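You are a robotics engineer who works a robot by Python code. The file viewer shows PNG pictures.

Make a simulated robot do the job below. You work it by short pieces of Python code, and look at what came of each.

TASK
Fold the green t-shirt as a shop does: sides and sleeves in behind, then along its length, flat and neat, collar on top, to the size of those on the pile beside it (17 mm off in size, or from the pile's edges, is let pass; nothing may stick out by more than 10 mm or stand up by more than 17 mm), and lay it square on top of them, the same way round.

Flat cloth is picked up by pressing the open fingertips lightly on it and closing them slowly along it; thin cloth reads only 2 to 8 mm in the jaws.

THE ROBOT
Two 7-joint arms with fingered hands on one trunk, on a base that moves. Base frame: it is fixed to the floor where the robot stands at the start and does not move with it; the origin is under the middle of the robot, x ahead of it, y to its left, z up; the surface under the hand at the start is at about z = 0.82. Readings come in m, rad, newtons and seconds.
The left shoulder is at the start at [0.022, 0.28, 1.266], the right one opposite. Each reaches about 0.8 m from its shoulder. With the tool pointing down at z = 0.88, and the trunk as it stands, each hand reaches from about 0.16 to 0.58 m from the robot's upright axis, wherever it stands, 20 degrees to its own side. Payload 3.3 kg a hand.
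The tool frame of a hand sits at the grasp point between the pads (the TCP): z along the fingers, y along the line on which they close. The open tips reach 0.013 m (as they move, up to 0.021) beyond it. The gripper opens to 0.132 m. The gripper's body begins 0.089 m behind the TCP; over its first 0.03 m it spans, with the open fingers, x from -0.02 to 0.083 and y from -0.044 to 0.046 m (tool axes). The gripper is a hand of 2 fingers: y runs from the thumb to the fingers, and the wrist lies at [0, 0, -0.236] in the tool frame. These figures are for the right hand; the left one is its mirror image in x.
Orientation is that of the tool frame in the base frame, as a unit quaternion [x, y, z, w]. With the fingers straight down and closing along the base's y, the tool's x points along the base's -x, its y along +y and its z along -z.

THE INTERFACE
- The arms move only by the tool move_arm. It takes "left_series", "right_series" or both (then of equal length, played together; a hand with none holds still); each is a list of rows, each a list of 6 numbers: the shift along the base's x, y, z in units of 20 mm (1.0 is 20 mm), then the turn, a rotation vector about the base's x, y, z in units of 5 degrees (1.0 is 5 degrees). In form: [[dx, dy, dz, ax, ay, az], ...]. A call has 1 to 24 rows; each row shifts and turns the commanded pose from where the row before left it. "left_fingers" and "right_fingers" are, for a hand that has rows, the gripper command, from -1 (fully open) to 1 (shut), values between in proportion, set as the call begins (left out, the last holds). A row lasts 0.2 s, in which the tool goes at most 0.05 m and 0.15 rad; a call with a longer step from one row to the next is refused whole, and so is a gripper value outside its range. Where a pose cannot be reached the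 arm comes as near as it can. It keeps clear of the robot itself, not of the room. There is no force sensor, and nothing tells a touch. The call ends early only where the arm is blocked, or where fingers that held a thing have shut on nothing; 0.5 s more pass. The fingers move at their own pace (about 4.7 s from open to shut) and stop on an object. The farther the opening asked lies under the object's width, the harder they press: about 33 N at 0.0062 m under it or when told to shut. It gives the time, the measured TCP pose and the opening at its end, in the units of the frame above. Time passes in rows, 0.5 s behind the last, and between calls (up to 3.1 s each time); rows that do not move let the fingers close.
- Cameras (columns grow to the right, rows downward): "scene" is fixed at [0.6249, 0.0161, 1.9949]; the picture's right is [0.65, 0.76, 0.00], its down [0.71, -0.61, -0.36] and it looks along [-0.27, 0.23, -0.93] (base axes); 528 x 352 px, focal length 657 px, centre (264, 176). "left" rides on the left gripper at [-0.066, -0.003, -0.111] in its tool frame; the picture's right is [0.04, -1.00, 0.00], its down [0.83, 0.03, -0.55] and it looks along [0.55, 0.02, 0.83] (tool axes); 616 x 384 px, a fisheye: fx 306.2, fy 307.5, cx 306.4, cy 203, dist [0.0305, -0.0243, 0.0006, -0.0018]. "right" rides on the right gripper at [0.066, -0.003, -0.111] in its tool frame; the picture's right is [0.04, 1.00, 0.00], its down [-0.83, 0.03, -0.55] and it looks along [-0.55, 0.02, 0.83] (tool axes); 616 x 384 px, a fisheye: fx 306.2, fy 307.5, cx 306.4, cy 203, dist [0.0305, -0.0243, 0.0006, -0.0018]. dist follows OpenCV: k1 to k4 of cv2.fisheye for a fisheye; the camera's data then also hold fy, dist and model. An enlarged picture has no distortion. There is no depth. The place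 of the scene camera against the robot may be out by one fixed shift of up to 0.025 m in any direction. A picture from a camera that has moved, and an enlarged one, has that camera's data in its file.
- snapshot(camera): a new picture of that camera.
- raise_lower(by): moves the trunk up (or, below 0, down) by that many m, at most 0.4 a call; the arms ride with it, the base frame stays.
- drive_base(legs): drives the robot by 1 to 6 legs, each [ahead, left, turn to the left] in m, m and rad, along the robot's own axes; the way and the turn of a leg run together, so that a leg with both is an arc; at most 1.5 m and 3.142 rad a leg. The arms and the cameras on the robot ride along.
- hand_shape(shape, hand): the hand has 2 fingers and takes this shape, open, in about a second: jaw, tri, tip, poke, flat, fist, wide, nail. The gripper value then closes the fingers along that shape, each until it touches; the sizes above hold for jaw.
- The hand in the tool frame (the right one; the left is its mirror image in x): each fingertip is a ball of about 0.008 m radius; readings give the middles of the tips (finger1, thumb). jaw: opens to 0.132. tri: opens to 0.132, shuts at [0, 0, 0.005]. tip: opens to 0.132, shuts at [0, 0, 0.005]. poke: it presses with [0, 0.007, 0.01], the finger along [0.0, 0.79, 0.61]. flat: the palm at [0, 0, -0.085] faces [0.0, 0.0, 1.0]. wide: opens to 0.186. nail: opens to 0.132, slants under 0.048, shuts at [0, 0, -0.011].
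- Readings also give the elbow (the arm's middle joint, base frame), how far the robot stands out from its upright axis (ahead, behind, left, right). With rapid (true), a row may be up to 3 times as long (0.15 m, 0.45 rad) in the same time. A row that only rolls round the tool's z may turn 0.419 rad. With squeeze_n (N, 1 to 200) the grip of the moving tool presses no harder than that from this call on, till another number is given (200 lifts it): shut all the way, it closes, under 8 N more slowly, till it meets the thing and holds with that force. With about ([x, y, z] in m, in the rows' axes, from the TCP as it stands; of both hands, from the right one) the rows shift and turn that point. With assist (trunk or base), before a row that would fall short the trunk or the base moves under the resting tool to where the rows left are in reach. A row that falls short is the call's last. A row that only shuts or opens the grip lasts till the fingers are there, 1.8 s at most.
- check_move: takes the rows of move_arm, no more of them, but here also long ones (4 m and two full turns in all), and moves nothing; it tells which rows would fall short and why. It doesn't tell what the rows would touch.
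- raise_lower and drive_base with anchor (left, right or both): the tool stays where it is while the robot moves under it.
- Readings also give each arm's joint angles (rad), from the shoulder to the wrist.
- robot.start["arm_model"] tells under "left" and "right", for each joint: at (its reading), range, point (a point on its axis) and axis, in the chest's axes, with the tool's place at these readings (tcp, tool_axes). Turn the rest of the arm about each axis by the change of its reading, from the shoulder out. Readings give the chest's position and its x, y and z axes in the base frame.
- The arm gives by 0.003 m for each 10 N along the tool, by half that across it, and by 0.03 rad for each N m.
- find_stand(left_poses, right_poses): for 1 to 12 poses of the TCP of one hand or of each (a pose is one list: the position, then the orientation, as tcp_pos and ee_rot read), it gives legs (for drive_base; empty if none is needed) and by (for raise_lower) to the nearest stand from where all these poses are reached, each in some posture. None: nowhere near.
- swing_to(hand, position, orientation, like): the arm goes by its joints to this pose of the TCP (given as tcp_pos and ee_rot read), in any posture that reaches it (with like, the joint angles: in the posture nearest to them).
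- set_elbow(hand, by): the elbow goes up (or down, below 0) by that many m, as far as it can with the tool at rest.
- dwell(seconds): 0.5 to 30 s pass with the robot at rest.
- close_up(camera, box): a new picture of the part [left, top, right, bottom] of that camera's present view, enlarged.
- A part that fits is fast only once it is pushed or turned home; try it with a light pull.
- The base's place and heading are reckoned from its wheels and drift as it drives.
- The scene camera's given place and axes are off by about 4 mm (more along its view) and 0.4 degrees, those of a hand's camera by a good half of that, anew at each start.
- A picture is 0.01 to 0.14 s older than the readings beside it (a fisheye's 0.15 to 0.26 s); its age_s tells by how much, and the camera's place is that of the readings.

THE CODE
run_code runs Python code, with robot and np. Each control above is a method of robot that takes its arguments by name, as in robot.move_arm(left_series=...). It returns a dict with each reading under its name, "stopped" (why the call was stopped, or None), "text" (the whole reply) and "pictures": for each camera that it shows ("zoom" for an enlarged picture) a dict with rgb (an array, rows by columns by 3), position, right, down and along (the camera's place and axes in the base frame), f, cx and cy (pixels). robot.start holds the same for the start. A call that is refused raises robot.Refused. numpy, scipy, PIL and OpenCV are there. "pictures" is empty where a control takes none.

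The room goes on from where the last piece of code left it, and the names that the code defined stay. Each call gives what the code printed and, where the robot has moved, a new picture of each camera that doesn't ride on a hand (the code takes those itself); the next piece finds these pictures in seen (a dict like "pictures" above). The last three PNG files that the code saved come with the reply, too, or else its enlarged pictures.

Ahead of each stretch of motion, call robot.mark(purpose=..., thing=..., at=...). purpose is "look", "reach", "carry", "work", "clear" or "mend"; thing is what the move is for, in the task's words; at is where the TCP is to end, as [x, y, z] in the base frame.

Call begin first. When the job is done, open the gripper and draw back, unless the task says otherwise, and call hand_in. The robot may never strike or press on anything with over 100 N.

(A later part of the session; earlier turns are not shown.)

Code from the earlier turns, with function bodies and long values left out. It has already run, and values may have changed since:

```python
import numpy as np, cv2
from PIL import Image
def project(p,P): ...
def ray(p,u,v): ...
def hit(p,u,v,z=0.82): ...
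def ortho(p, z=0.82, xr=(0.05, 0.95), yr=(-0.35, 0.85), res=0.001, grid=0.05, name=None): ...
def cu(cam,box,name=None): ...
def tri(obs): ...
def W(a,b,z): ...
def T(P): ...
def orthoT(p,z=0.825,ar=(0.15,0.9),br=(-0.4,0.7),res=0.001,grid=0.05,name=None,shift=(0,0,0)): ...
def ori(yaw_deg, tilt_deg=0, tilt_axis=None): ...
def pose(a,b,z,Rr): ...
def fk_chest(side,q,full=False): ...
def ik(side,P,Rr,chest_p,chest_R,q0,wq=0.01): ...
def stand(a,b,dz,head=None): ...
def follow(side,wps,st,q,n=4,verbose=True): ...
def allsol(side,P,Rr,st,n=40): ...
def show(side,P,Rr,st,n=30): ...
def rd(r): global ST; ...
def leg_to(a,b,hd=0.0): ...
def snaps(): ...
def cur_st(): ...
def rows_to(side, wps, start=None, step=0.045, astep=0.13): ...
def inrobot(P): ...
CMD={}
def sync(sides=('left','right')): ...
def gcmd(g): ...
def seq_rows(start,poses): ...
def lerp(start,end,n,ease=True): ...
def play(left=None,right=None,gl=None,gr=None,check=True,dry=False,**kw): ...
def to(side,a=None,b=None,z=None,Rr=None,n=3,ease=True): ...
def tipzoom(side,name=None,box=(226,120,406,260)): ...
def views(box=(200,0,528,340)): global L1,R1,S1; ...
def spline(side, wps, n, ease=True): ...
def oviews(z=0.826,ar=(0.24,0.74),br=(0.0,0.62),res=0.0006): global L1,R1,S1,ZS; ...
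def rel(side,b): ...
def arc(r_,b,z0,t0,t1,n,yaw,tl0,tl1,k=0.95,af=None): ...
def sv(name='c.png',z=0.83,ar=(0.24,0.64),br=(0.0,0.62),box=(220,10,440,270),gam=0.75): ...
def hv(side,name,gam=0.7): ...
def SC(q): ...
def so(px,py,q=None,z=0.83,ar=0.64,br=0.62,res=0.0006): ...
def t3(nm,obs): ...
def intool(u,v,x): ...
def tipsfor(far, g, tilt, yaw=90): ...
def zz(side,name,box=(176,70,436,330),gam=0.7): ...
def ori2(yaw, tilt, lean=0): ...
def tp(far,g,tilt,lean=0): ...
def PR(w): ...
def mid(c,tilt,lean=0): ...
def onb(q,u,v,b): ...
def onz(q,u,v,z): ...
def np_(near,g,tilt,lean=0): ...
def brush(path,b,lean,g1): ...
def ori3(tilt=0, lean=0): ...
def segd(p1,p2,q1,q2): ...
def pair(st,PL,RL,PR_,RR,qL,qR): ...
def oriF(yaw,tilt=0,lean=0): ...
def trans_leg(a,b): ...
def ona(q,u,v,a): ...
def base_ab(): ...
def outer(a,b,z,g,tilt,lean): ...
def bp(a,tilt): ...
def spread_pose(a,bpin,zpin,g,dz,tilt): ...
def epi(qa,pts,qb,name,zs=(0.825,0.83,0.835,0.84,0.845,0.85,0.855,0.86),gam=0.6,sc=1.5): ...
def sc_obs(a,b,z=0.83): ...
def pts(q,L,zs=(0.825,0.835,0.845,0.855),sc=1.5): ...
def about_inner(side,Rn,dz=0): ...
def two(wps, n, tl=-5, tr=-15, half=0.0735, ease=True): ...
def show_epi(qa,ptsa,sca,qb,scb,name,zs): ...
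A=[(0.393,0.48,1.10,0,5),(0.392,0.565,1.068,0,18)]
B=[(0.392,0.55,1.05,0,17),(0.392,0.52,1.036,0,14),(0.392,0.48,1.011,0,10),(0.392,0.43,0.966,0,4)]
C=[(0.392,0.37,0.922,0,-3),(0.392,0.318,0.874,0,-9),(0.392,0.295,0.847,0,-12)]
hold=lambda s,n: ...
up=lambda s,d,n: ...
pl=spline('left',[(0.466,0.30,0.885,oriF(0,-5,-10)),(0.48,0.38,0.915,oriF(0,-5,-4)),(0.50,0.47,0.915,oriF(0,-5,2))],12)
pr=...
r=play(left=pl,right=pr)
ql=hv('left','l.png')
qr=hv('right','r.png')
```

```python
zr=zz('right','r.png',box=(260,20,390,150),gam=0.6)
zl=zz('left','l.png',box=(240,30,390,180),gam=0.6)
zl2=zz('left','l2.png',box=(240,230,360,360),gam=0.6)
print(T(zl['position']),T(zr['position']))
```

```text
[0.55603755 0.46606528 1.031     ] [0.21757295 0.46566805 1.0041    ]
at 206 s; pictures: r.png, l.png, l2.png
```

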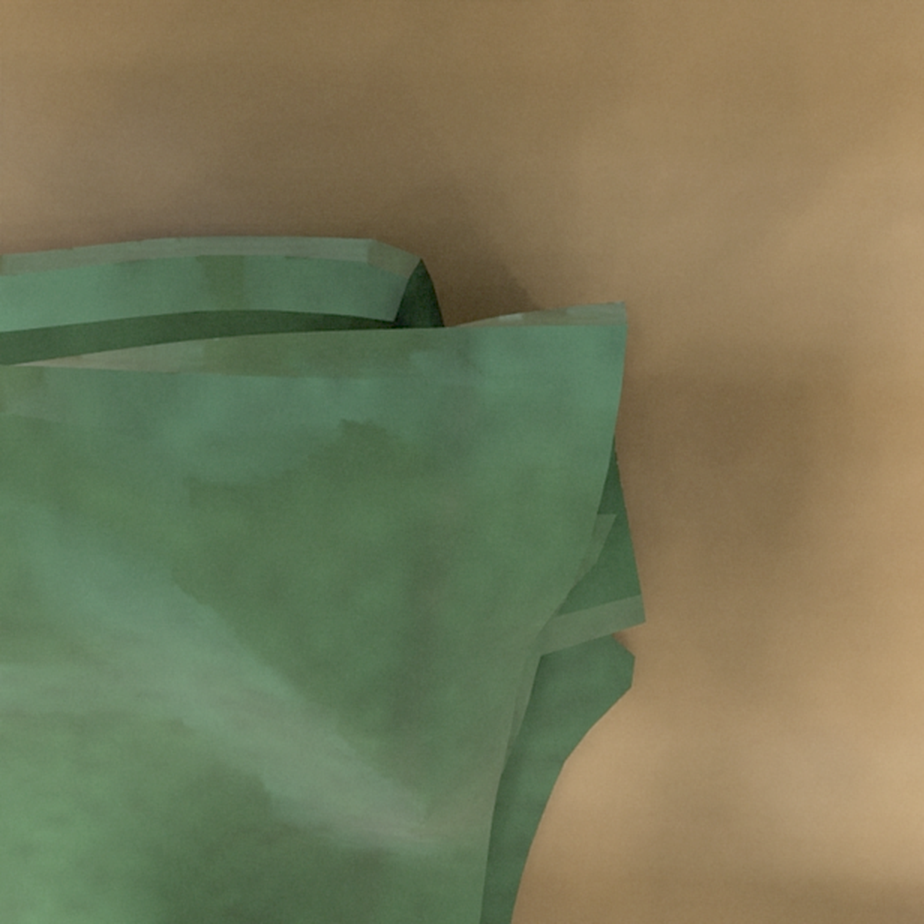

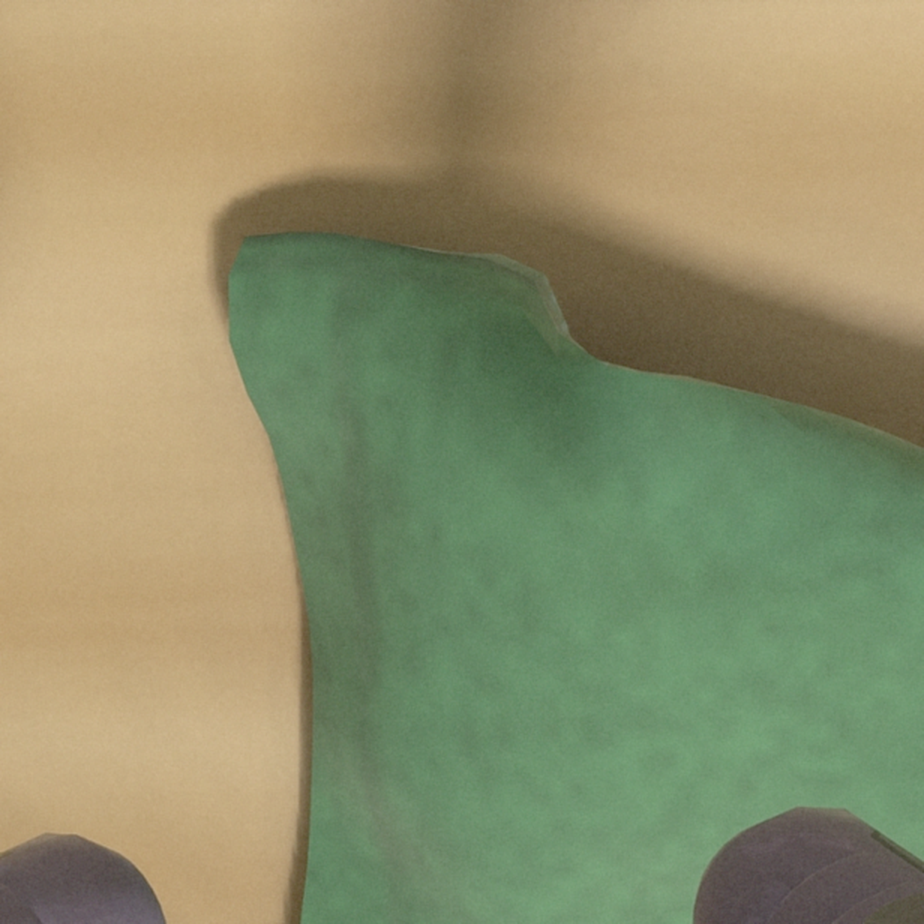

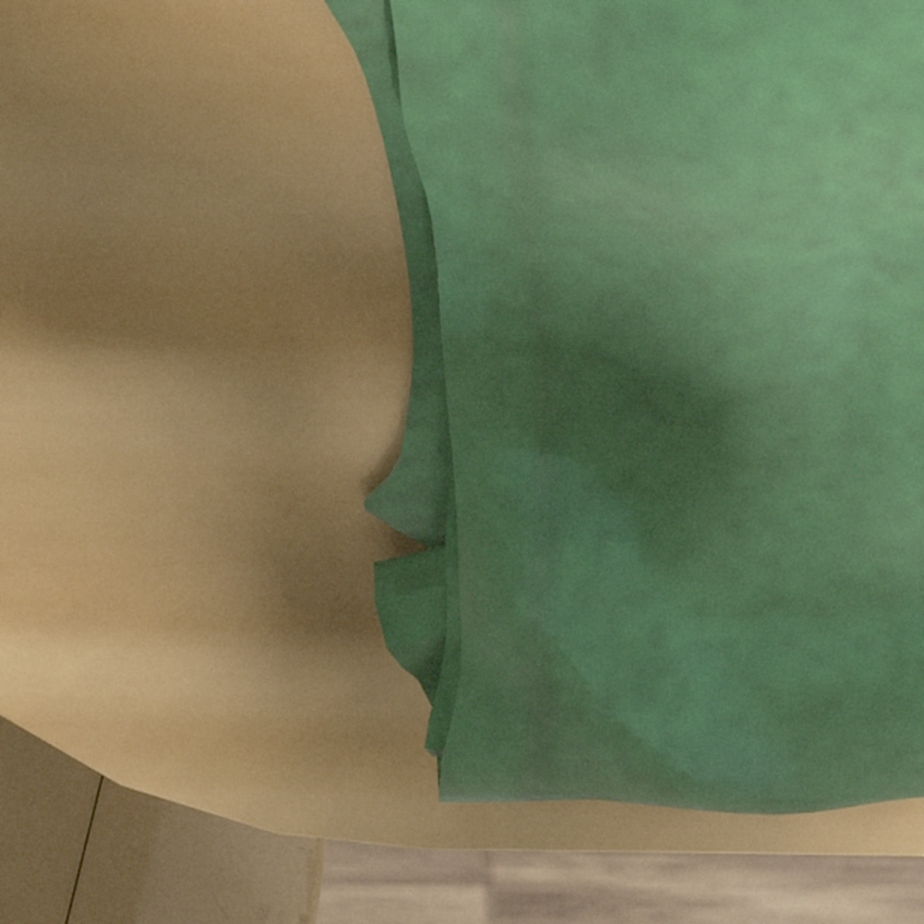

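```python
t3('near hem corner top',[(zr,627/1.5,325/1.5),(zl2,440/1.5,800/1.5)])
t3('near flap corner',[(zr,644/1.5,622/1.5),(zl2,374/1.5,563/1.5)])
t3('near collar tip',[(zr,634/1.5,670/1.5),(zl2,364/1.5,503/1.5)])
t3('far collar tip',[(qr,684/2,422/2),(ql,538/2,432/2)])
t3('far hem corner',[(qr,635/2,548/2),(zl,232/1.5,280/1.5)])
t3('far bump',[(qr,580/2,569/2),(zl,560/1.5,340/1.5)])
pts(zr,[('shoulder',421,260),('shoulder top',395,320),('hem corner low',624,303),('hem',540,630),('hem',485,900)],zs=(0.825,0.835,0.845,0.855))
pts(zl,[('far corner',243,237),('hem',275,450),('hem',312,680),('hem',303,900),('edge',560,340),('edge',900,440)],zs=(0.825,0.835,0.845,0.855))
```

```text
near hem corner top [0.2811 0.496  0.8404] [0.0005 0.0005]
near flap corner [0.3172 0.5052 0.8262] [0.0008 0.0008]
near collar tip [0.3255 0.5062 0.822 ] [0.0005 0.0005]
far collar tip [0.4317 0.5093 0.8233] [0.0001 0.0001]
far hem corner [0.5448 0.494  0.8274] [0.0001 0.0001]
far bump [0.5387 0.4593 0.8448] [0.0017 0.0017]
shoulder [[0.282, 0.479], [0.278, 0.478], [0.275, 0.478], [0.271, 0.477]]
shoulder top [[0.287, 0.477], [0.284, 0.476], [0.28, 0.476], [0.276, 0.475]]
hem corner low [[0.285, 0.499], [0.281, 0.497], [0.278, 0.495], [0.274, 0.493]]
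hem [[0.319, 0.495], [0.314, 0.493], [0.308, 0.492], [0.302, 0.49]]
hem [[0.356, 0.493], [0.348, 0.491], [0.34, 0.49], [0.333, 0.488]]
far corner [[0.549, 0.493], [0.549, 0.492], [0.55, 0.49], [0.55, 0.489]]
hem [[0.526, 0.491], [0.527, 0.49], [0.529, 0.489], [0.53, 0.487]]
hem [[0.498, 0.489], [0.501, 0.488], [0.503, 0.486], [0.506, 0.485]]
hem [[0.467, 0.492], [0.471, 0.491], [0.476, 0.49], [0.48, 0.488]]
edge [[0.537, 0.457], [0.538, 0.457], [0.539, 0.458], [0.54, 0.458]]
edge [[0.524, 0.417], [0.526, 0.419], [0.527, 0.421], [0.529, 0.424]]
at 206 s; pictures: none, as the robot has not moved
```

```python
for ln,tr in [(-8,-15),(-8,-25),(-5,-15),(-3,-15),(0,-15),(-8,-8)]:
    Rr=oriF(0,tr,ln); Rl=oriF(0,-5,-6)
    pr=spline('right',[(0.294,0.489,0.87,Rr),(0.293,0.49,0.837,Rr)],6)
    pl=spline('left',[(0.514,0.484,0.87,Rl),(0.515,0.484,0.836,Rl)],6)
    print(ln,tr,end=' '); play(left=pl,right=pr,dry=True)
```

```text
-8 -15 right hand would fall short: row 3, 4 (row 3: the arm would meet the robot's body; short by 0.017 m and 0.052 rad; no clear posture reaches the last pose from here; it does with the base 0.0 m ahead and 0.1 to the left; it does with the tool turned by [0.227, 0.105, 0.07] rad about the base axes; with assist the robot looks for a place from which the rows are in reach)
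left fingertips at the last pose, as now bent (base frame): [[0.282, 0.671, 0.826], [0.304, 0.617, 0.835]]
right fingertips at the last pose, as now bent (base frame): [[0.076, 0.591, 0.827], [0.098, 0.537, 0.837]]
-8 -25 every row is in reach
left fingertips at the last pose, as now bent (base frame): [[0.282, 0.671, 0.826], [0.304, 0.617, 0.835]]
right fingertips at the last pose, as now bent (base frame): [[0.077, 0.592, 0.827], [0.099, 0.538, 0.837]]
-5 -15 right hand would fall short: row 3 (row 3: the arm would meet the robot's body; short by 0.007 m and 0.017 rad; the last pose is in reach with the trunk moved by -0.2 m; with assist the robot looks for a place from which the rows are in reach)
left fingertips at the last pose, as now bent (base frame): [[0.282, 0.671, 0.826], [0.304, 0.617, 0.835]]
right fingertips at the last pose, as now bent (base frame): [[0.076, 0.592, 0.829], [0.098, 0.537, 0.835]]
-3 -15 every row is in reach
left fingertips at the last pose, as now bent (base frame): [[0.282, 0.671, 0.826], [0.304, 0.617, 0.835]]
right fingertips at the last pose, as now bent (base frame): [[0.076, 0.592, 0.83], [0.098, 0.537, 0.834]]
0 -15 every row is in reach
left fingertips at the last pose, as now bent (base frame): [[0.282, 0.671, 0.826], [0.304, 0.617, 0.835]]
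right fingertips at the last pose, as now bent (base frame): [[0.076, 0.592, 0.831], [0.098, 0.537, 0.832]]
-8 -8 right hand would fall short: row 2, 3 (row 2: the arm would meet the robot's body; short by 0.016 m and 0.087 rad; no clear posture reaches the last pose from here; it does with the base 0.0 m ahead and 0.1 to the left; it does with the tool turned by [0.244, 0.105, 0.035] rad about the base axes; with assist the robot looks for a place from which the rows are in reach)
left fingertips at the last pose, as now bent (base frame): [[0.282, 0.671, 0.826], [0.304, 0.617, 0.835]]
right fingertips at the last pose, as now bent (base frame): [[0.076, 0.591, 0.827], [0.098, 0.537, 0.837]]
at 206 s; pictures: scene
```

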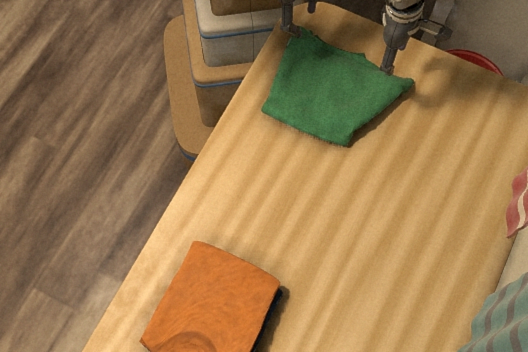

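```python
Rr=oriF(0,-25,-6); Rl=oriF(0,-5,-6)
robot.mark(purpose='mend',thing='green t-shirt (take the hem to open the length fold)',at=W(0.515,0.483,0.836).tolist())
pr=spline('right',[(0.294,0.490,0.875,Rr),(0.292,0.492,0.8372,Rr)],8)
pl=spline('left',[(0.514,0.482,0.875,Rl),(0.515,0.483,0.836,Rl)],8)
r=play(left=pl,right=pr,gl=0.024,gr=0.024)
if r:
    zr=zz('right','r.png',box=(220,100,400,250),gam=0.6); zl=zz('left','l.png',box=(220,100,400,250),gam=0.6)
```

```text
left abz [0.5155 0.4854 0.8362] gap 0.024 z-> [ 0.09 -0.1  -0.99] y-> [ 0.    0.99 -0.1 ] q [ 1.75  0.51 -2.14  1.76 -1.03 -0.09 -0.97] elbow [0.56 0.68 1.24]
right abz [0.2925 0.4922 0.8375] gap 0.0247 z-> [ 0.43 -0.1  -0.9 ] y-> [ 0.    0.99 -0.11] q [ 1.56 -0.33 -1.95  1.82 -1.14 -0.56  1.13] elbow [0.1  0.35 1.19]
base [0.0637 0.6748] head -54.21 chest [0.072 0.671 1.211] t 207.9
  left meas-cmd [0.0005 0.0024 0.0002] tips [[0.516, 0.5033, 0.8291], [0.5166, 0.4649, 0.8329]] tool [[0.0001, 0.0186, 0.0052], [-0.0006, -0.02, 0.0055]]
  right meas-cmd [0.0005 0.0002 0.0003] tips [[0.2945, 0.5118, 0.8304], [0.2941, 0.4707, 0.8359]] tool [[0.0002, 0.0202, 0.0052], [0.0002, -0.0212, 0.0044]]
at 208 s; pictures: scene, r.png, l.png
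```

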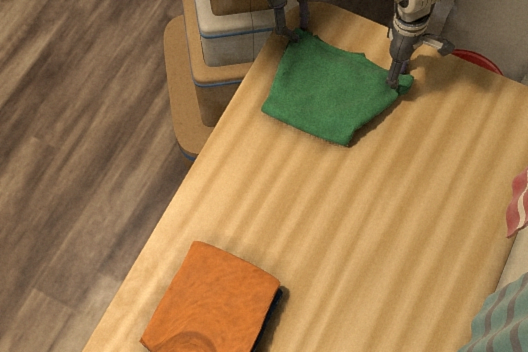

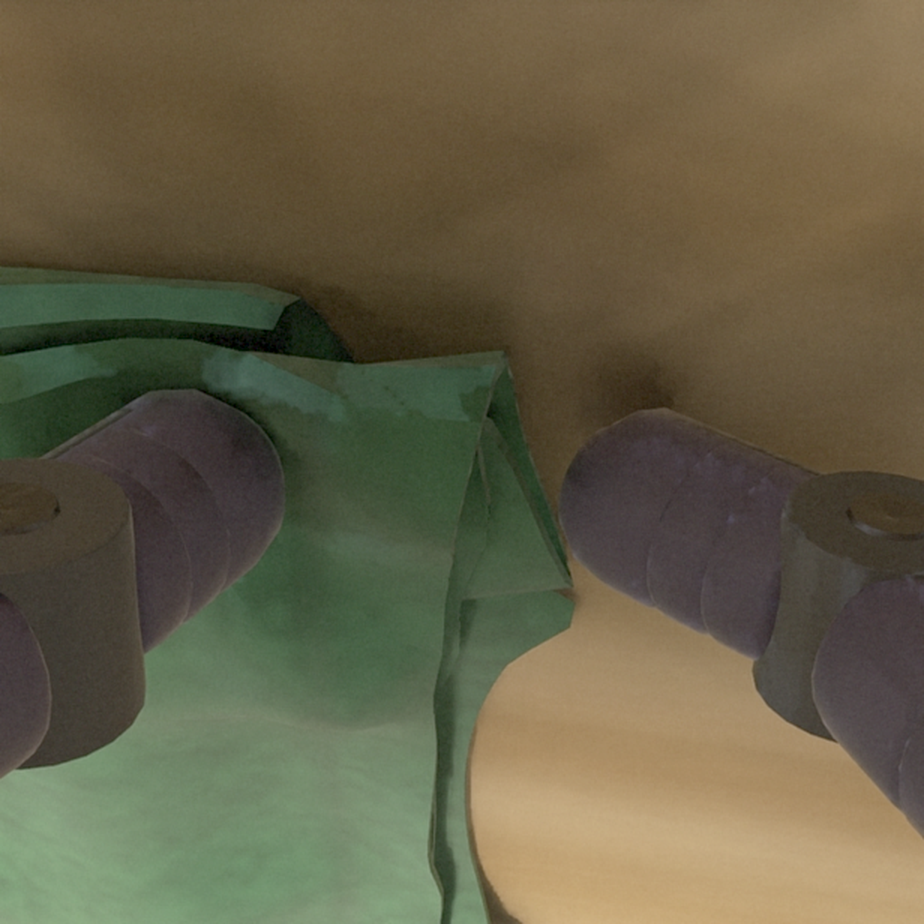

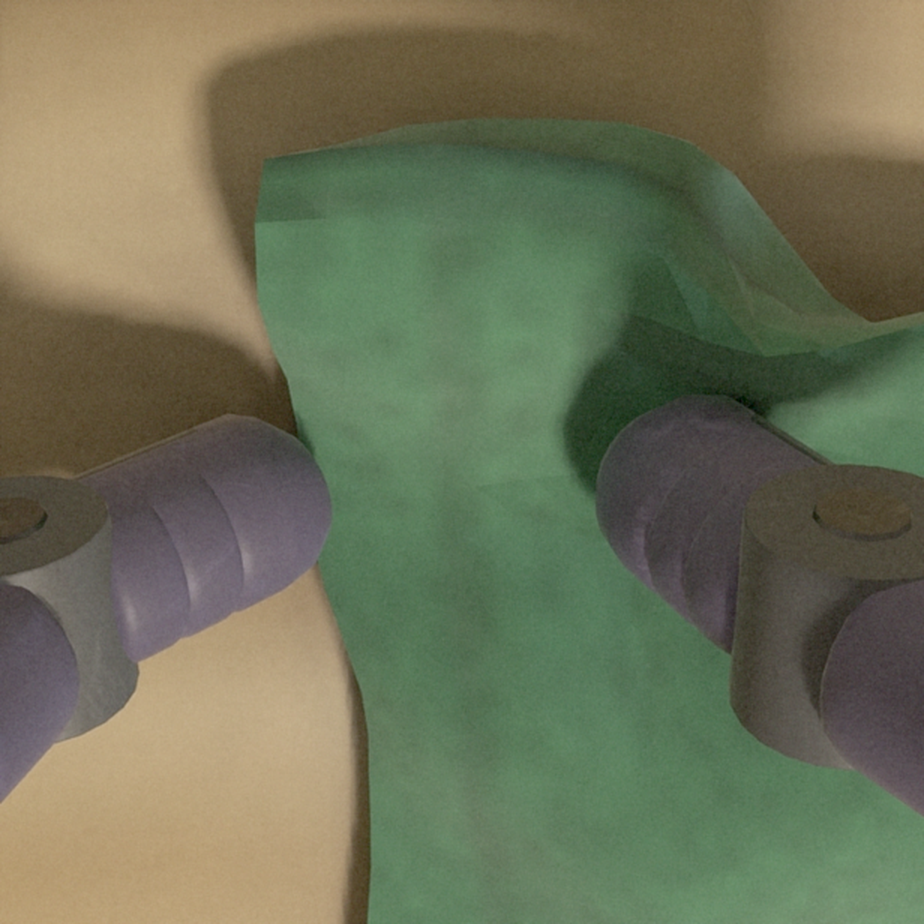

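```python
dn=lambda s,d,n:[(CMD[s][0]+np.array([0,0,-d]),CMD[s][1])]*n
r=play(left=dn('left',0.0005,6),right=dn('right',0.001,6),gl=0.0,gr=0.0)
zr=zz('right','r0.png',box=(220,100,400,250),gam=0.6); zl=zz('left','l0.png',box=(220,100,400,250),gam=0.6)
Image.fromarray(np.hstack([np.array(Image.open('r0.png').resize((700,700))),np.array(Image.open('l0.png').resize((700,700)))])).save('a.png')
```

```text
left abz [0.5156 0.4849 0.8359] gap 0.0 z-> [ 0.09 -0.1  -0.99] y-> [ 0.    0.99 -0.1 ] q [ 1.75  0.51 -2.14  1.76 -1.03 -0.09 -0.97] elbow [0.56 0.68 1.24]
right abz [0.293  0.4916 0.8366] gap 0.0043 z-> [ 0.43 -0.11 -0.9 ] y-> [ 0.    0.99 -0.12] q [ 1.56 -0.33 -1.96  1.81 -1.14 -0.57  1.13] elbow [0.1  0.35 1.19]
base [0.0637 0.6748] head -54.21 chest [0.071 0.671 1.211] t 209.6
  left meas-cmd [0.0006 0.0019 0.0004] tips [[0.5164, 0.4936, 0.8302], [0.5163, 0.4785, 0.8309]] tool [[-0.0004, 0.0092, 0.0048], [-0.0002, -0.0059, 0.0057]]
  right meas-cmd [ 0.001  -0.0004  0.0004] tips [[0.2951, 0.4911, 0.8324], [0.2947, 0.4761, 0.8351]] tool [[-0.0001, 0.0, 0.0047], [-0.0002, -0.0152, 0.0038]]
at 210 s; pictures: scene, r0.png, l0.png, a.png
```

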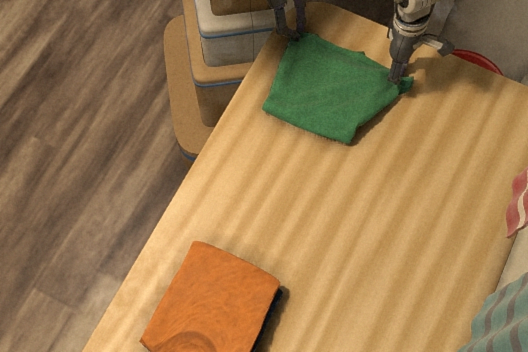

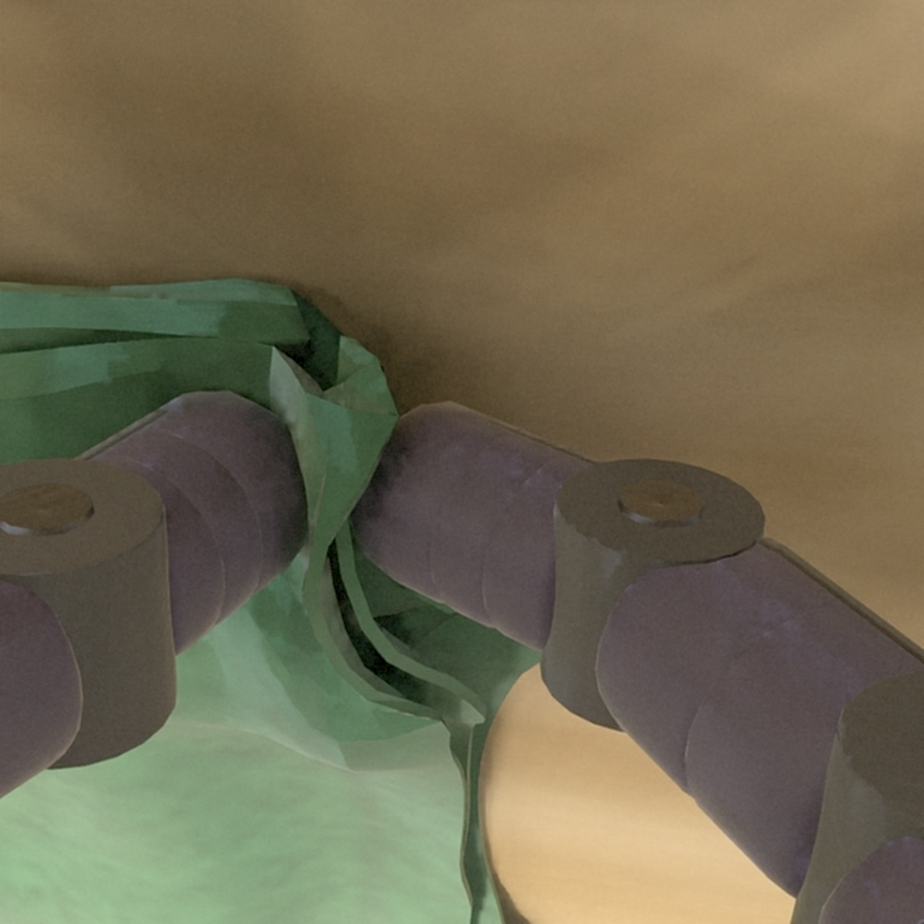

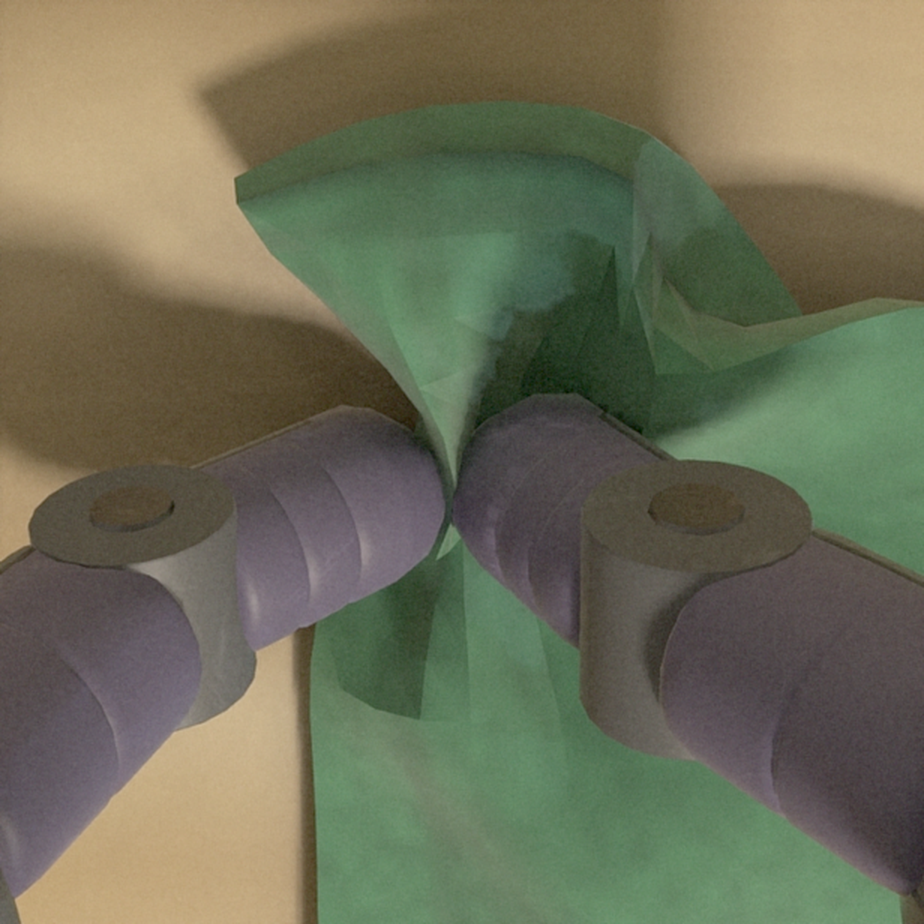

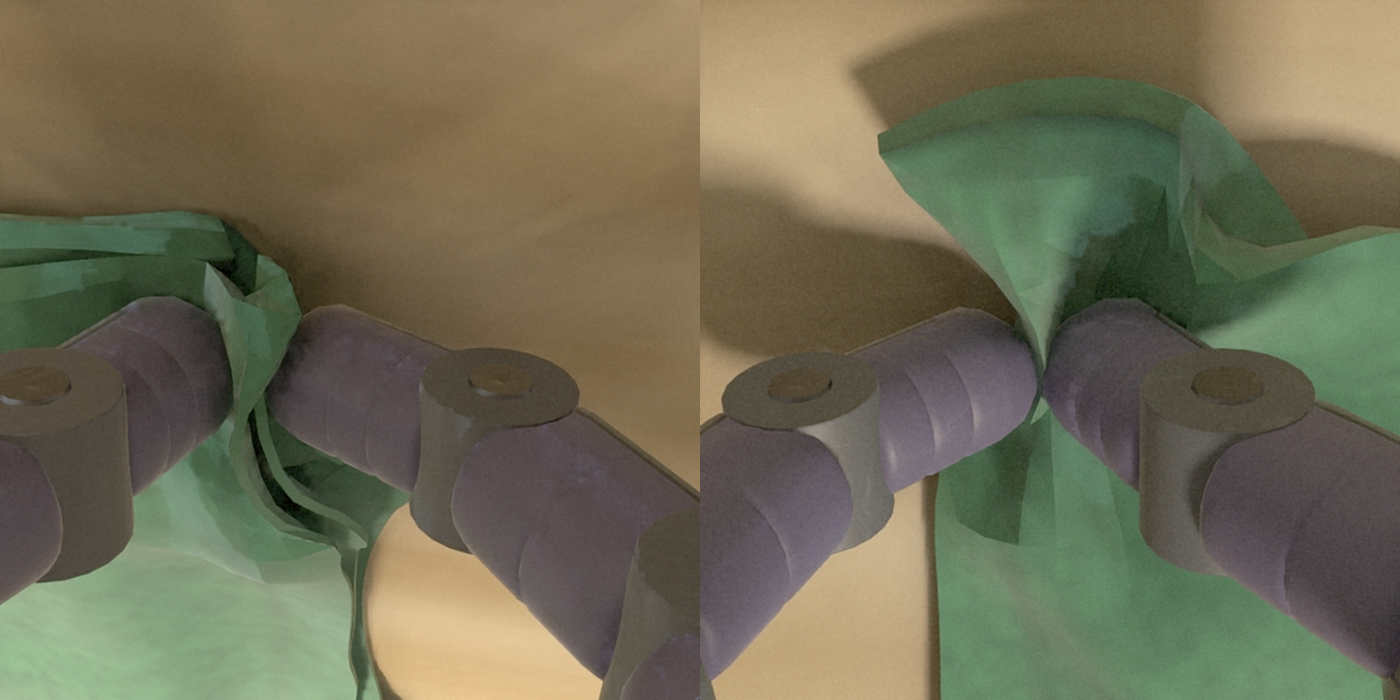

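```python
def both(wps,n,ease=True):
    # wps: (aL,aR,b,z,lean,tiltL,tiltR[,dbL])
    L=[(w[0],w[2]+(w[7] if len(w)>7 else 0),w[3],oriF(0,w[5],w[4])) for w in wps]; R=[(w[1],w[2],w[3],oriF(0,w[6],w[4])) for w in wps]
    return spline('left',L,n,ease),spline('right',R,n,ease)
pl,pr=both([(0.515,0.293,0.488,0.858,-4,-5,-23,-0.008),(0.513,0.295,0.465,0.905,0,-5,-20,-0.008)],7)
r=play(left=pl,right=pr)
ql=hv('left','l.png'); qr=hv('right','r.png')
```

```text
left abz [0.5129 0.4587 0.9038] gap 0.0 z-> [ 0.09 -0.   -1.  ] y-> [ 0.  1. -0.] q [ 1.88  0.37 -2.08  1.59 -1.21  0.19 -1.  ] elbow [0.53 0.65 1.28]
right abz [0.2957 0.4652 0.9044] gap 0.0046 z-> [ 0.34 -0.   -0.94] y-> [-0.  1. -0.] q [ 1.71 -0.16 -1.74  1.83 -1.18 -0.25  1.02] elbow [0.08 0.31 1.24]
base [0.0637 0.6748] head -54.21 chest [0.072 0.67  1.211] t 211.5
  left meas-cmd [-0.0001  0.0017 -0.0012] tips [[0.5137, 0.4679, 0.899], [0.5136, 0.4528, 0.8981]] tool [[-0.0004, 0.0092, 0.0048], [-0.0002, -0.0059, 0.0057]]
  right meas-cmd [ 0.0007  0.0002 -0.0006] tips [[0.2974, 0.4652, 0.9], [0.2971, 0.4502, 0.9008]] tool [[-0.0001, 0.0, 0.0047], [0.0, -0.015, 0.0039]]
at 212 s; pictures: scene, l.png, r.png
```

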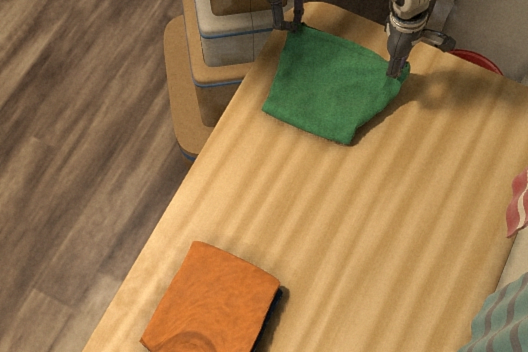

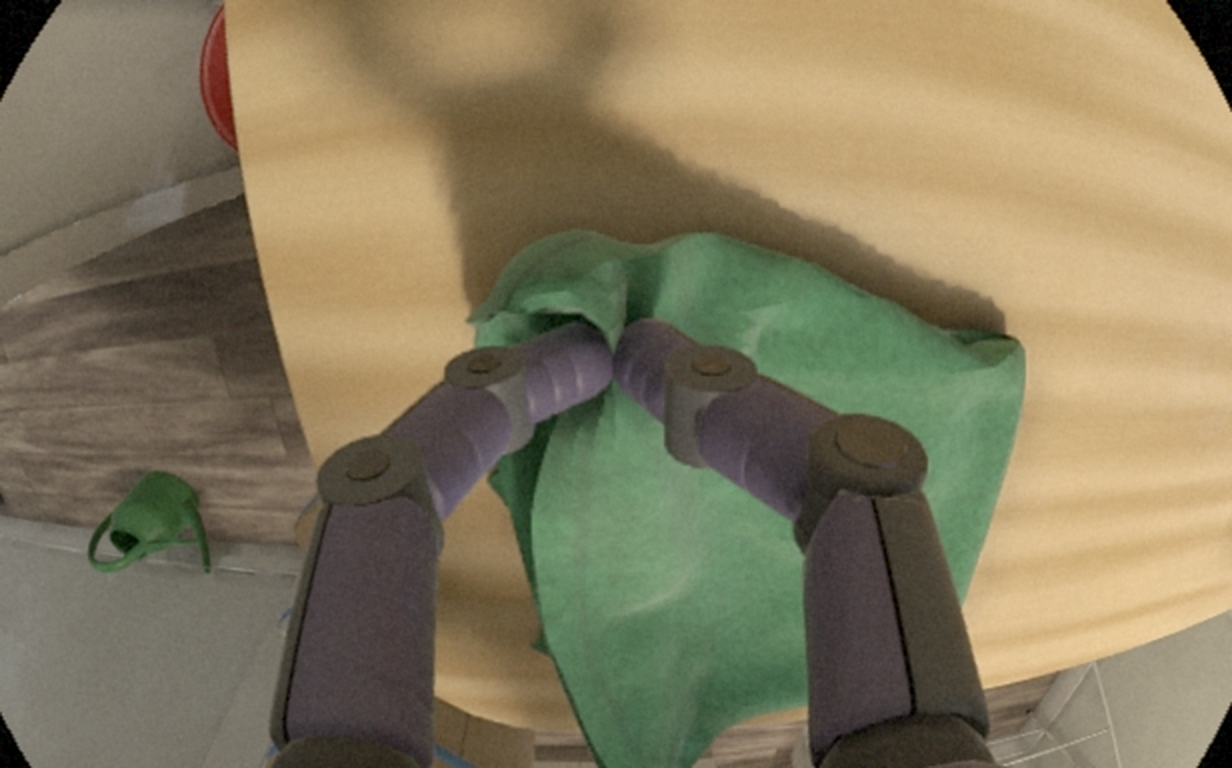

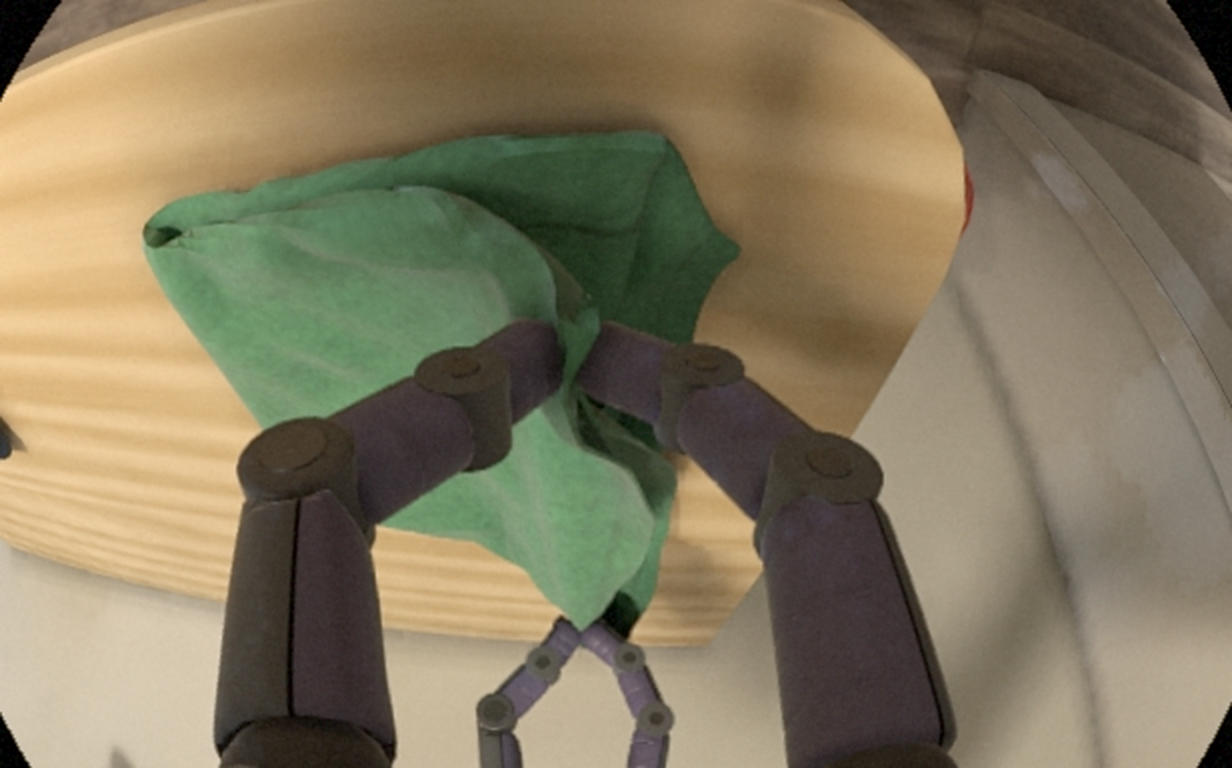

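```python
robot.mark(purpose='mend',thing='green t-shirt (open the length fold)',at=W(0.51,0.105,0.845).tolist())
pl,pr=both([(0.511,0.295,0.43,0.94,0,-5,-17,-0.006),(0.508,0.293,0.39,0.957,0,-5,-15,-0.005)],6)
r=play(left=pl,right=pr)
if r:
    b0=base_ab(); r=rd(robot.drive_base(legs=[trans_leg(b0[0],b0[1]-0.22)])); sync()
    ql=hv('left','l.png'); qr=hv('right','r.png'); qs=sv('c.png',z=0.83,ar=(0.24,0.60),br=(0.0,0.62))
```

```text
left abz [0.5078 0.3865 0.9563] gap 0.0 z-> [ 0.09 -0.   -1.  ] y-> [ 0.  1. -0.] q [ 1.95  0.1  -2.13  1.16 -1.26  0.45 -1.16] elbow [0.47 0.6  1.3 ]
right abz [0.293  0.3899 0.9561] gap 0.0046 z-> [ 0.26 -0.01 -0.97] y-> [-0.    1.   -0.01] q [ 1.83 -0.02 -1.68  1.71 -1.25  0.02  0.8 ] elbow [0.04 0.28 1.28]
base [0.0637 0.6748] head -54.21 chest [0.071 0.669 1.21 ] t 213.4
  left meas-cmd [-0.0002  0.0015 -0.0007] tips [[0.5087, 0.3957, 0.9515], [0.5085, 0.3806, 0.9506]] tool [[-0.0004, 0.0092, 0.0048], [-0.0002, -0.0059, 0.0057]]
  right meas-cmd [-0.     -0.0001 -0.0009] tips [[0.2943, 0.3899, 0.9516], [0.294, 0.3749, 0.9524]] tool [[-0.0001, 0.0, 0.0047], [0.0, -0.015, 0.0039]]
left abz [0.5092 0.1685 0.9561] gap 0.0 z-> [ 0.09 -0.   -1.  ] y-> [-0.  1. -0.] q [ 1.95  0.1  -2.14  1.16 -1.26  0.45 -1.16] elbow [0.47 0.38 1.3 ]
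right abz [0.2941 0.1721 0.9558] gap 0.0046 z-> [ 0.26 -0.   -0.97] y-> [-0.    1.   -0.01] q [ 1.83 -0.02 -1.68  1.71 -1.25  0.02  0.8 ] elbow [0.05 0.06 1.28]
base [0.0668 0.4596] head -53.87 chest [0.072 0.451 1.21 ] t 216.0
at 216 s; pictures: scene, l.png, r.png, c.png
```

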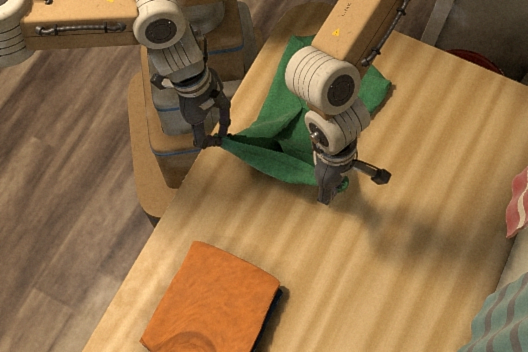

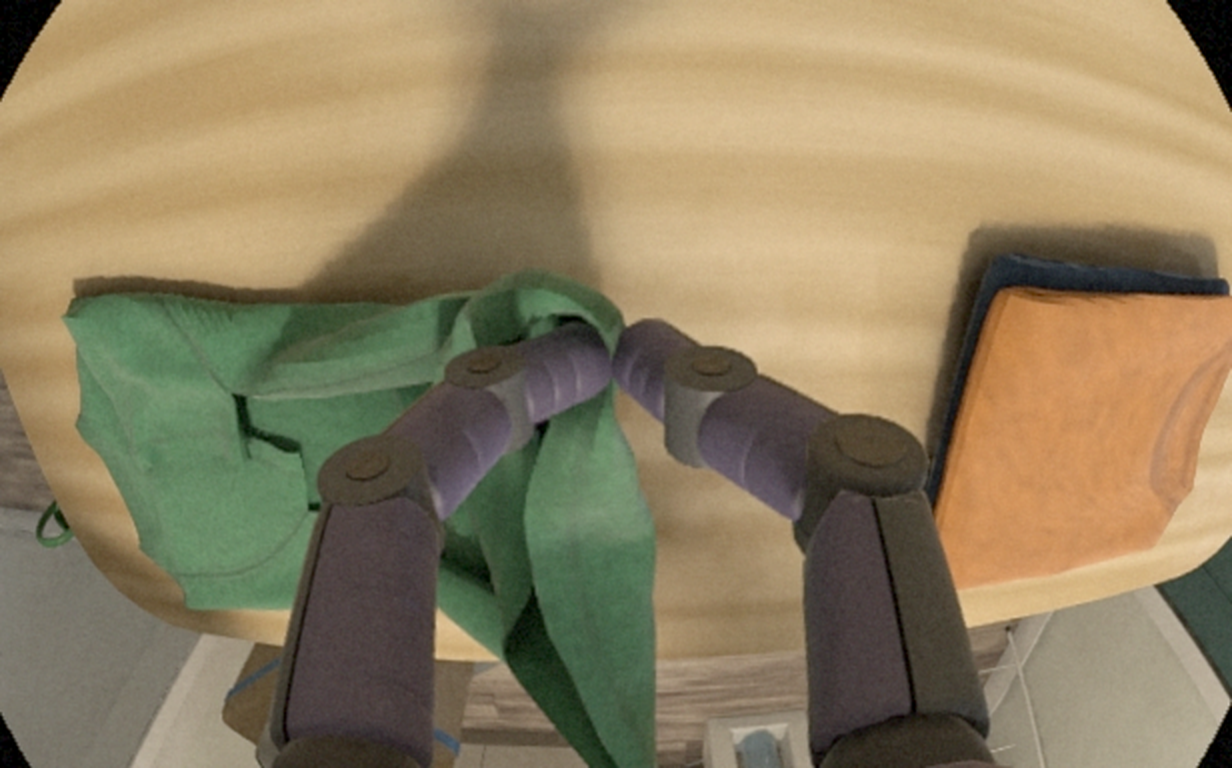

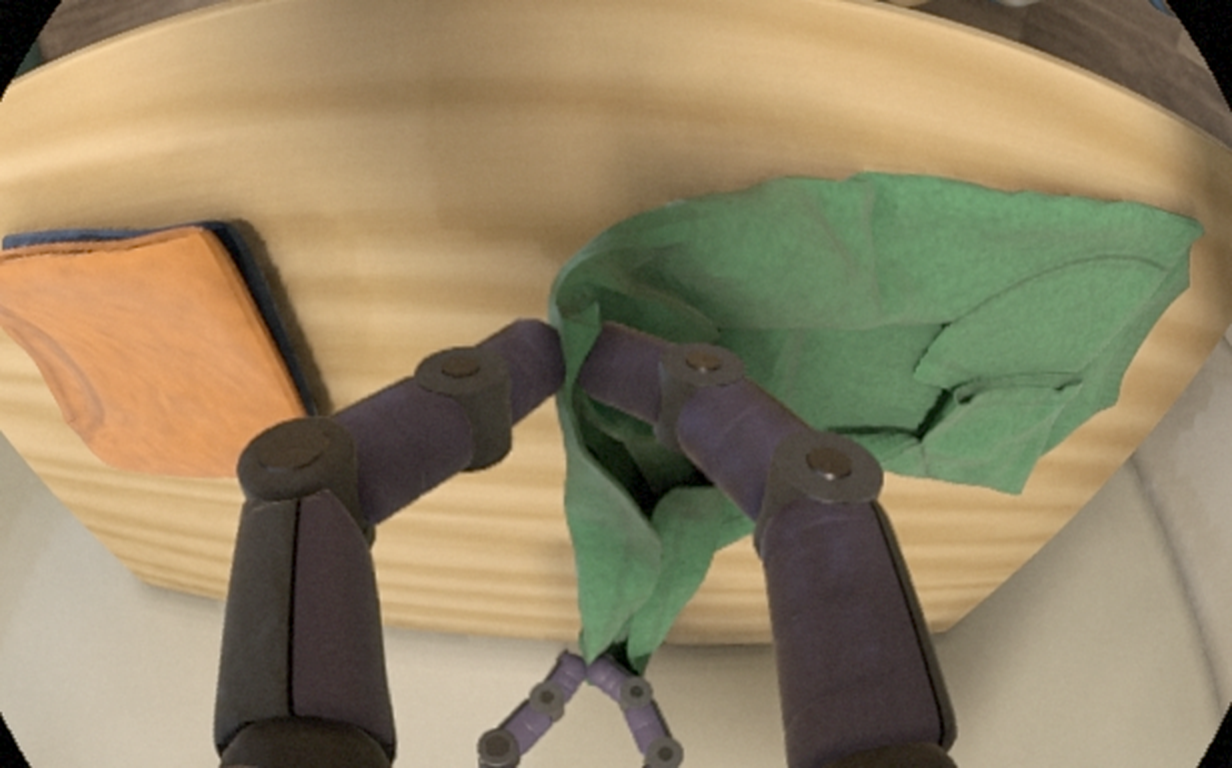

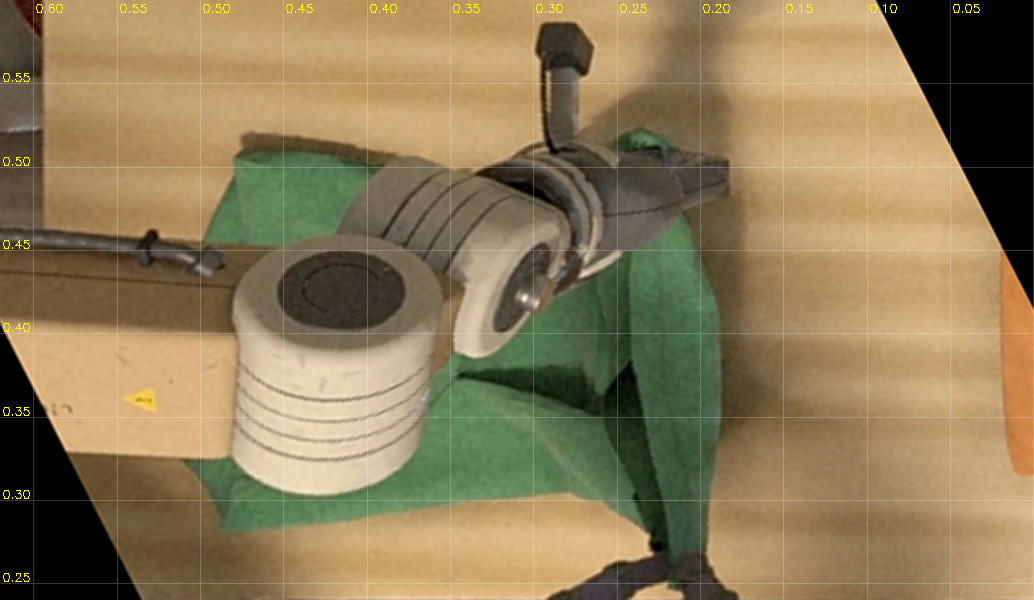

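```python
pl,pr=both([(0.511,0.292,0.135,0.912,-5,-5,-15,0.0),(0.512,0.29,0.108,0.872,-8,-5,-15,0.003),(0.513,0.289,0.098,0.842,-9,-5,-15,0.004)],9)
r=play(left=pl,right=pr)
if r:
    ql=hv('left','l.png'); qr=hv('right','r.png'); qs=sv('c.png',z=0.83,ar=(0.24,0.60),br=(0.0,0.62))
```

```text
left abz [0.5126 0.102  0.8425] gap 0.0 z-> [ 0.09 -0.15 -0.98] y-> [ 0.    0.99 -0.15] q [ 1.64 -0.04 -2.23  0.8  -0.97  0.34 -1.2 ] elbow [0.45 0.35 1.21]
right abz [0.2881 0.0989 0.8422] gap 0.0046 z-> [ 0.26 -0.15 -0.95] y-> [ 0.    0.99 -0.15] q [ 1.63 -0.   -1.95  1.56 -1.06 -0.24  0.58] elbow [0.05 0.05 1.21]
base [0.0667 0.46  ] head -53.87 chest [0.071 0.451 1.211] t 218.5
  left meas-cmd [-0.0004  0.      0.0005] tips [[0.5134, 0.1104, 0.8364], [0.5133, 0.0953, 0.8378]] tool [[-0.0004, 0.0092, 0.0048], [-0.0002, -0.0059, 0.0057]]
  right meas-cmd [-0.0009  0.0009  0.0002] tips [[0.2894, 0.0982, 0.8377], [0.2891, 0.0835, 0.8408]] tool [[-0.0001, 0.0, 0.0047], [0.0, -0.015, 0.0039]]
at 219 s; pictures: scene, l.png, r.png, c.png
```

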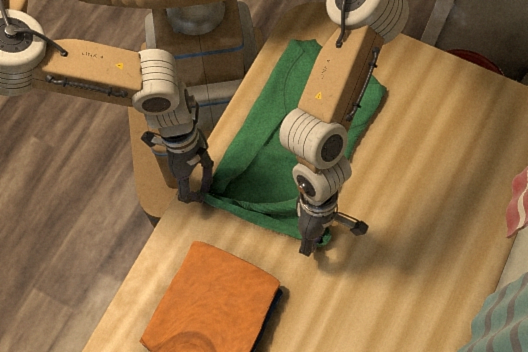

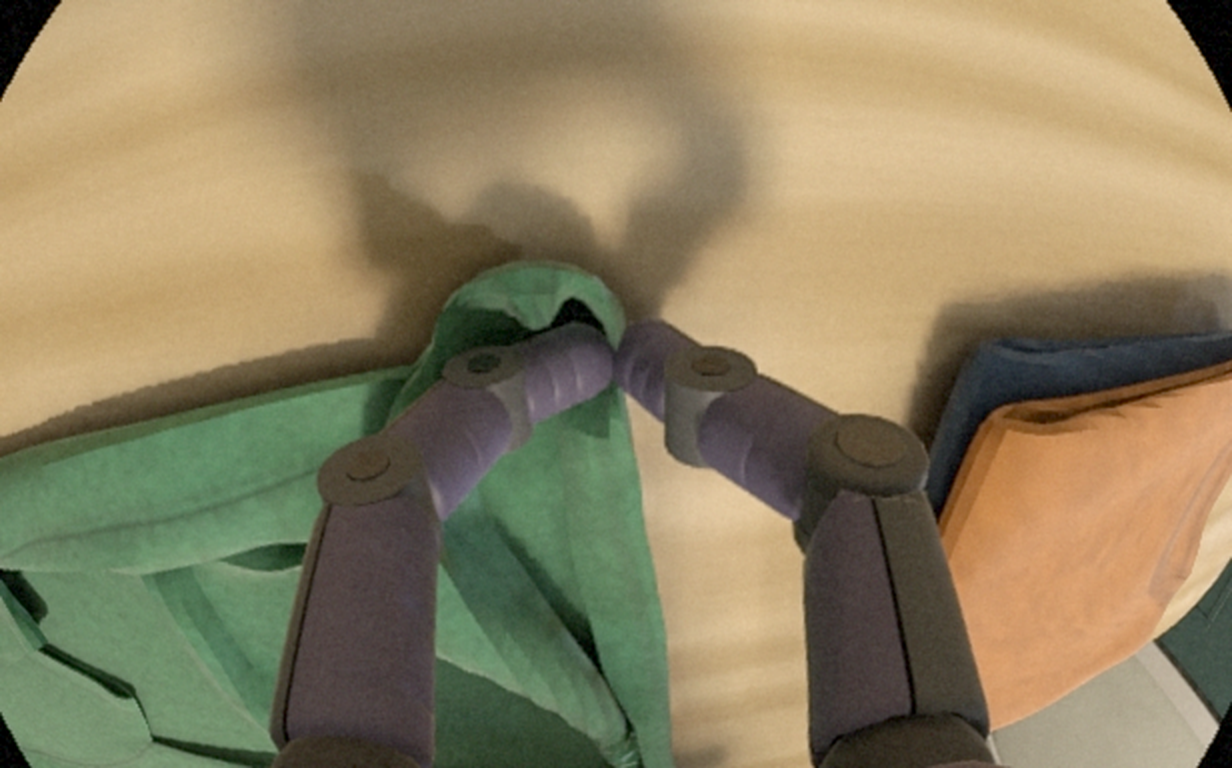

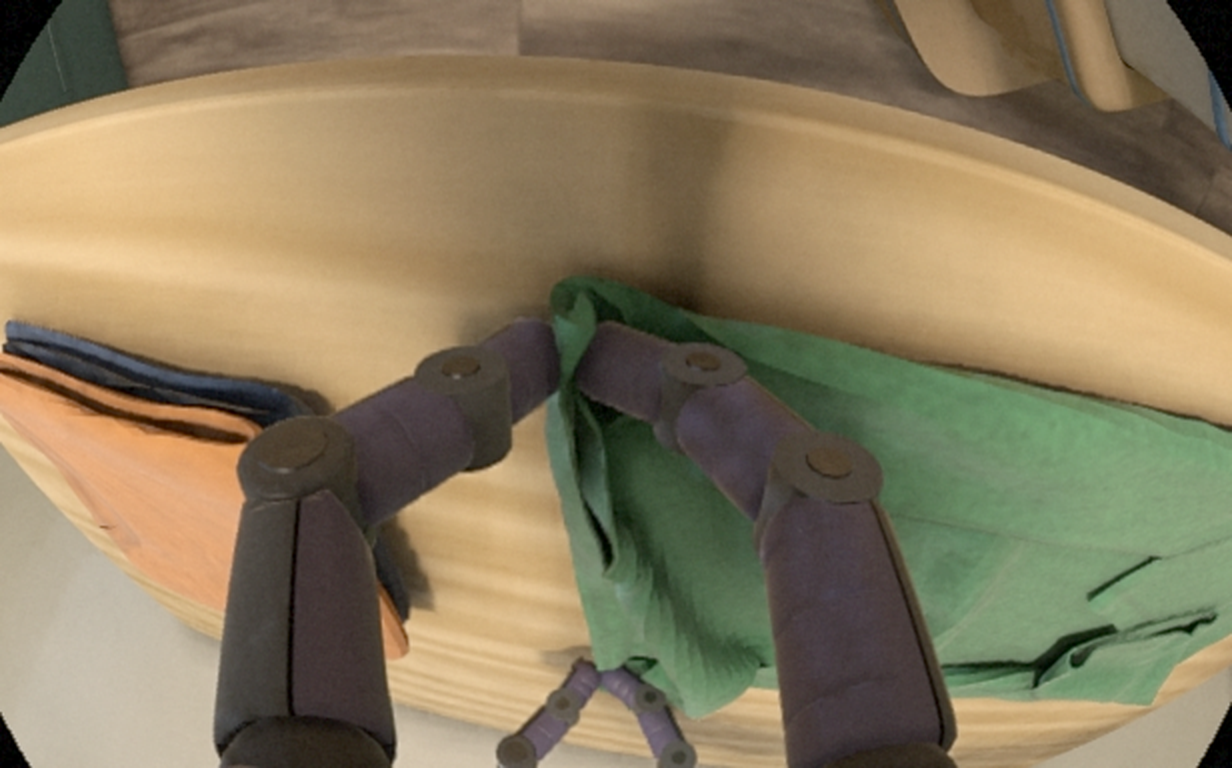

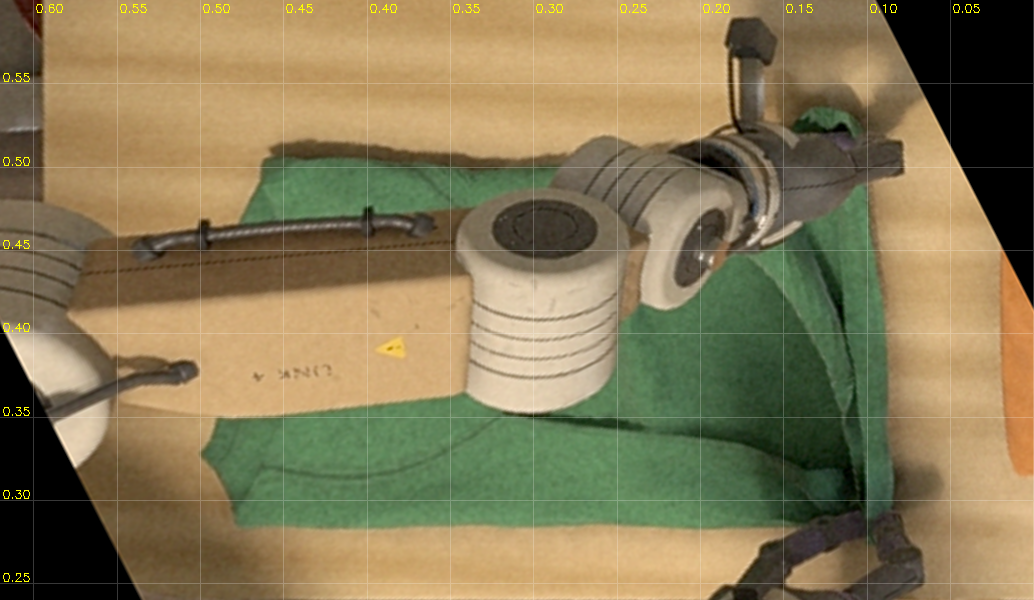

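```python
zr=zz('right','r.png',box=(250,190,430,384),gam=0.55); zl=zz('left','l.png',box=(150,110,400,384),gam=0.55)
z2=cu('scene',[195,150,350,265]); Image.fromarray((255*(z2['rgb']/255.)**0.6).astype(np.uint8)).resize((1320,880),Image.LANCZOS).save('s.png')
```

```text
at 219 s; pictures: r.png, l.png, s.png
```

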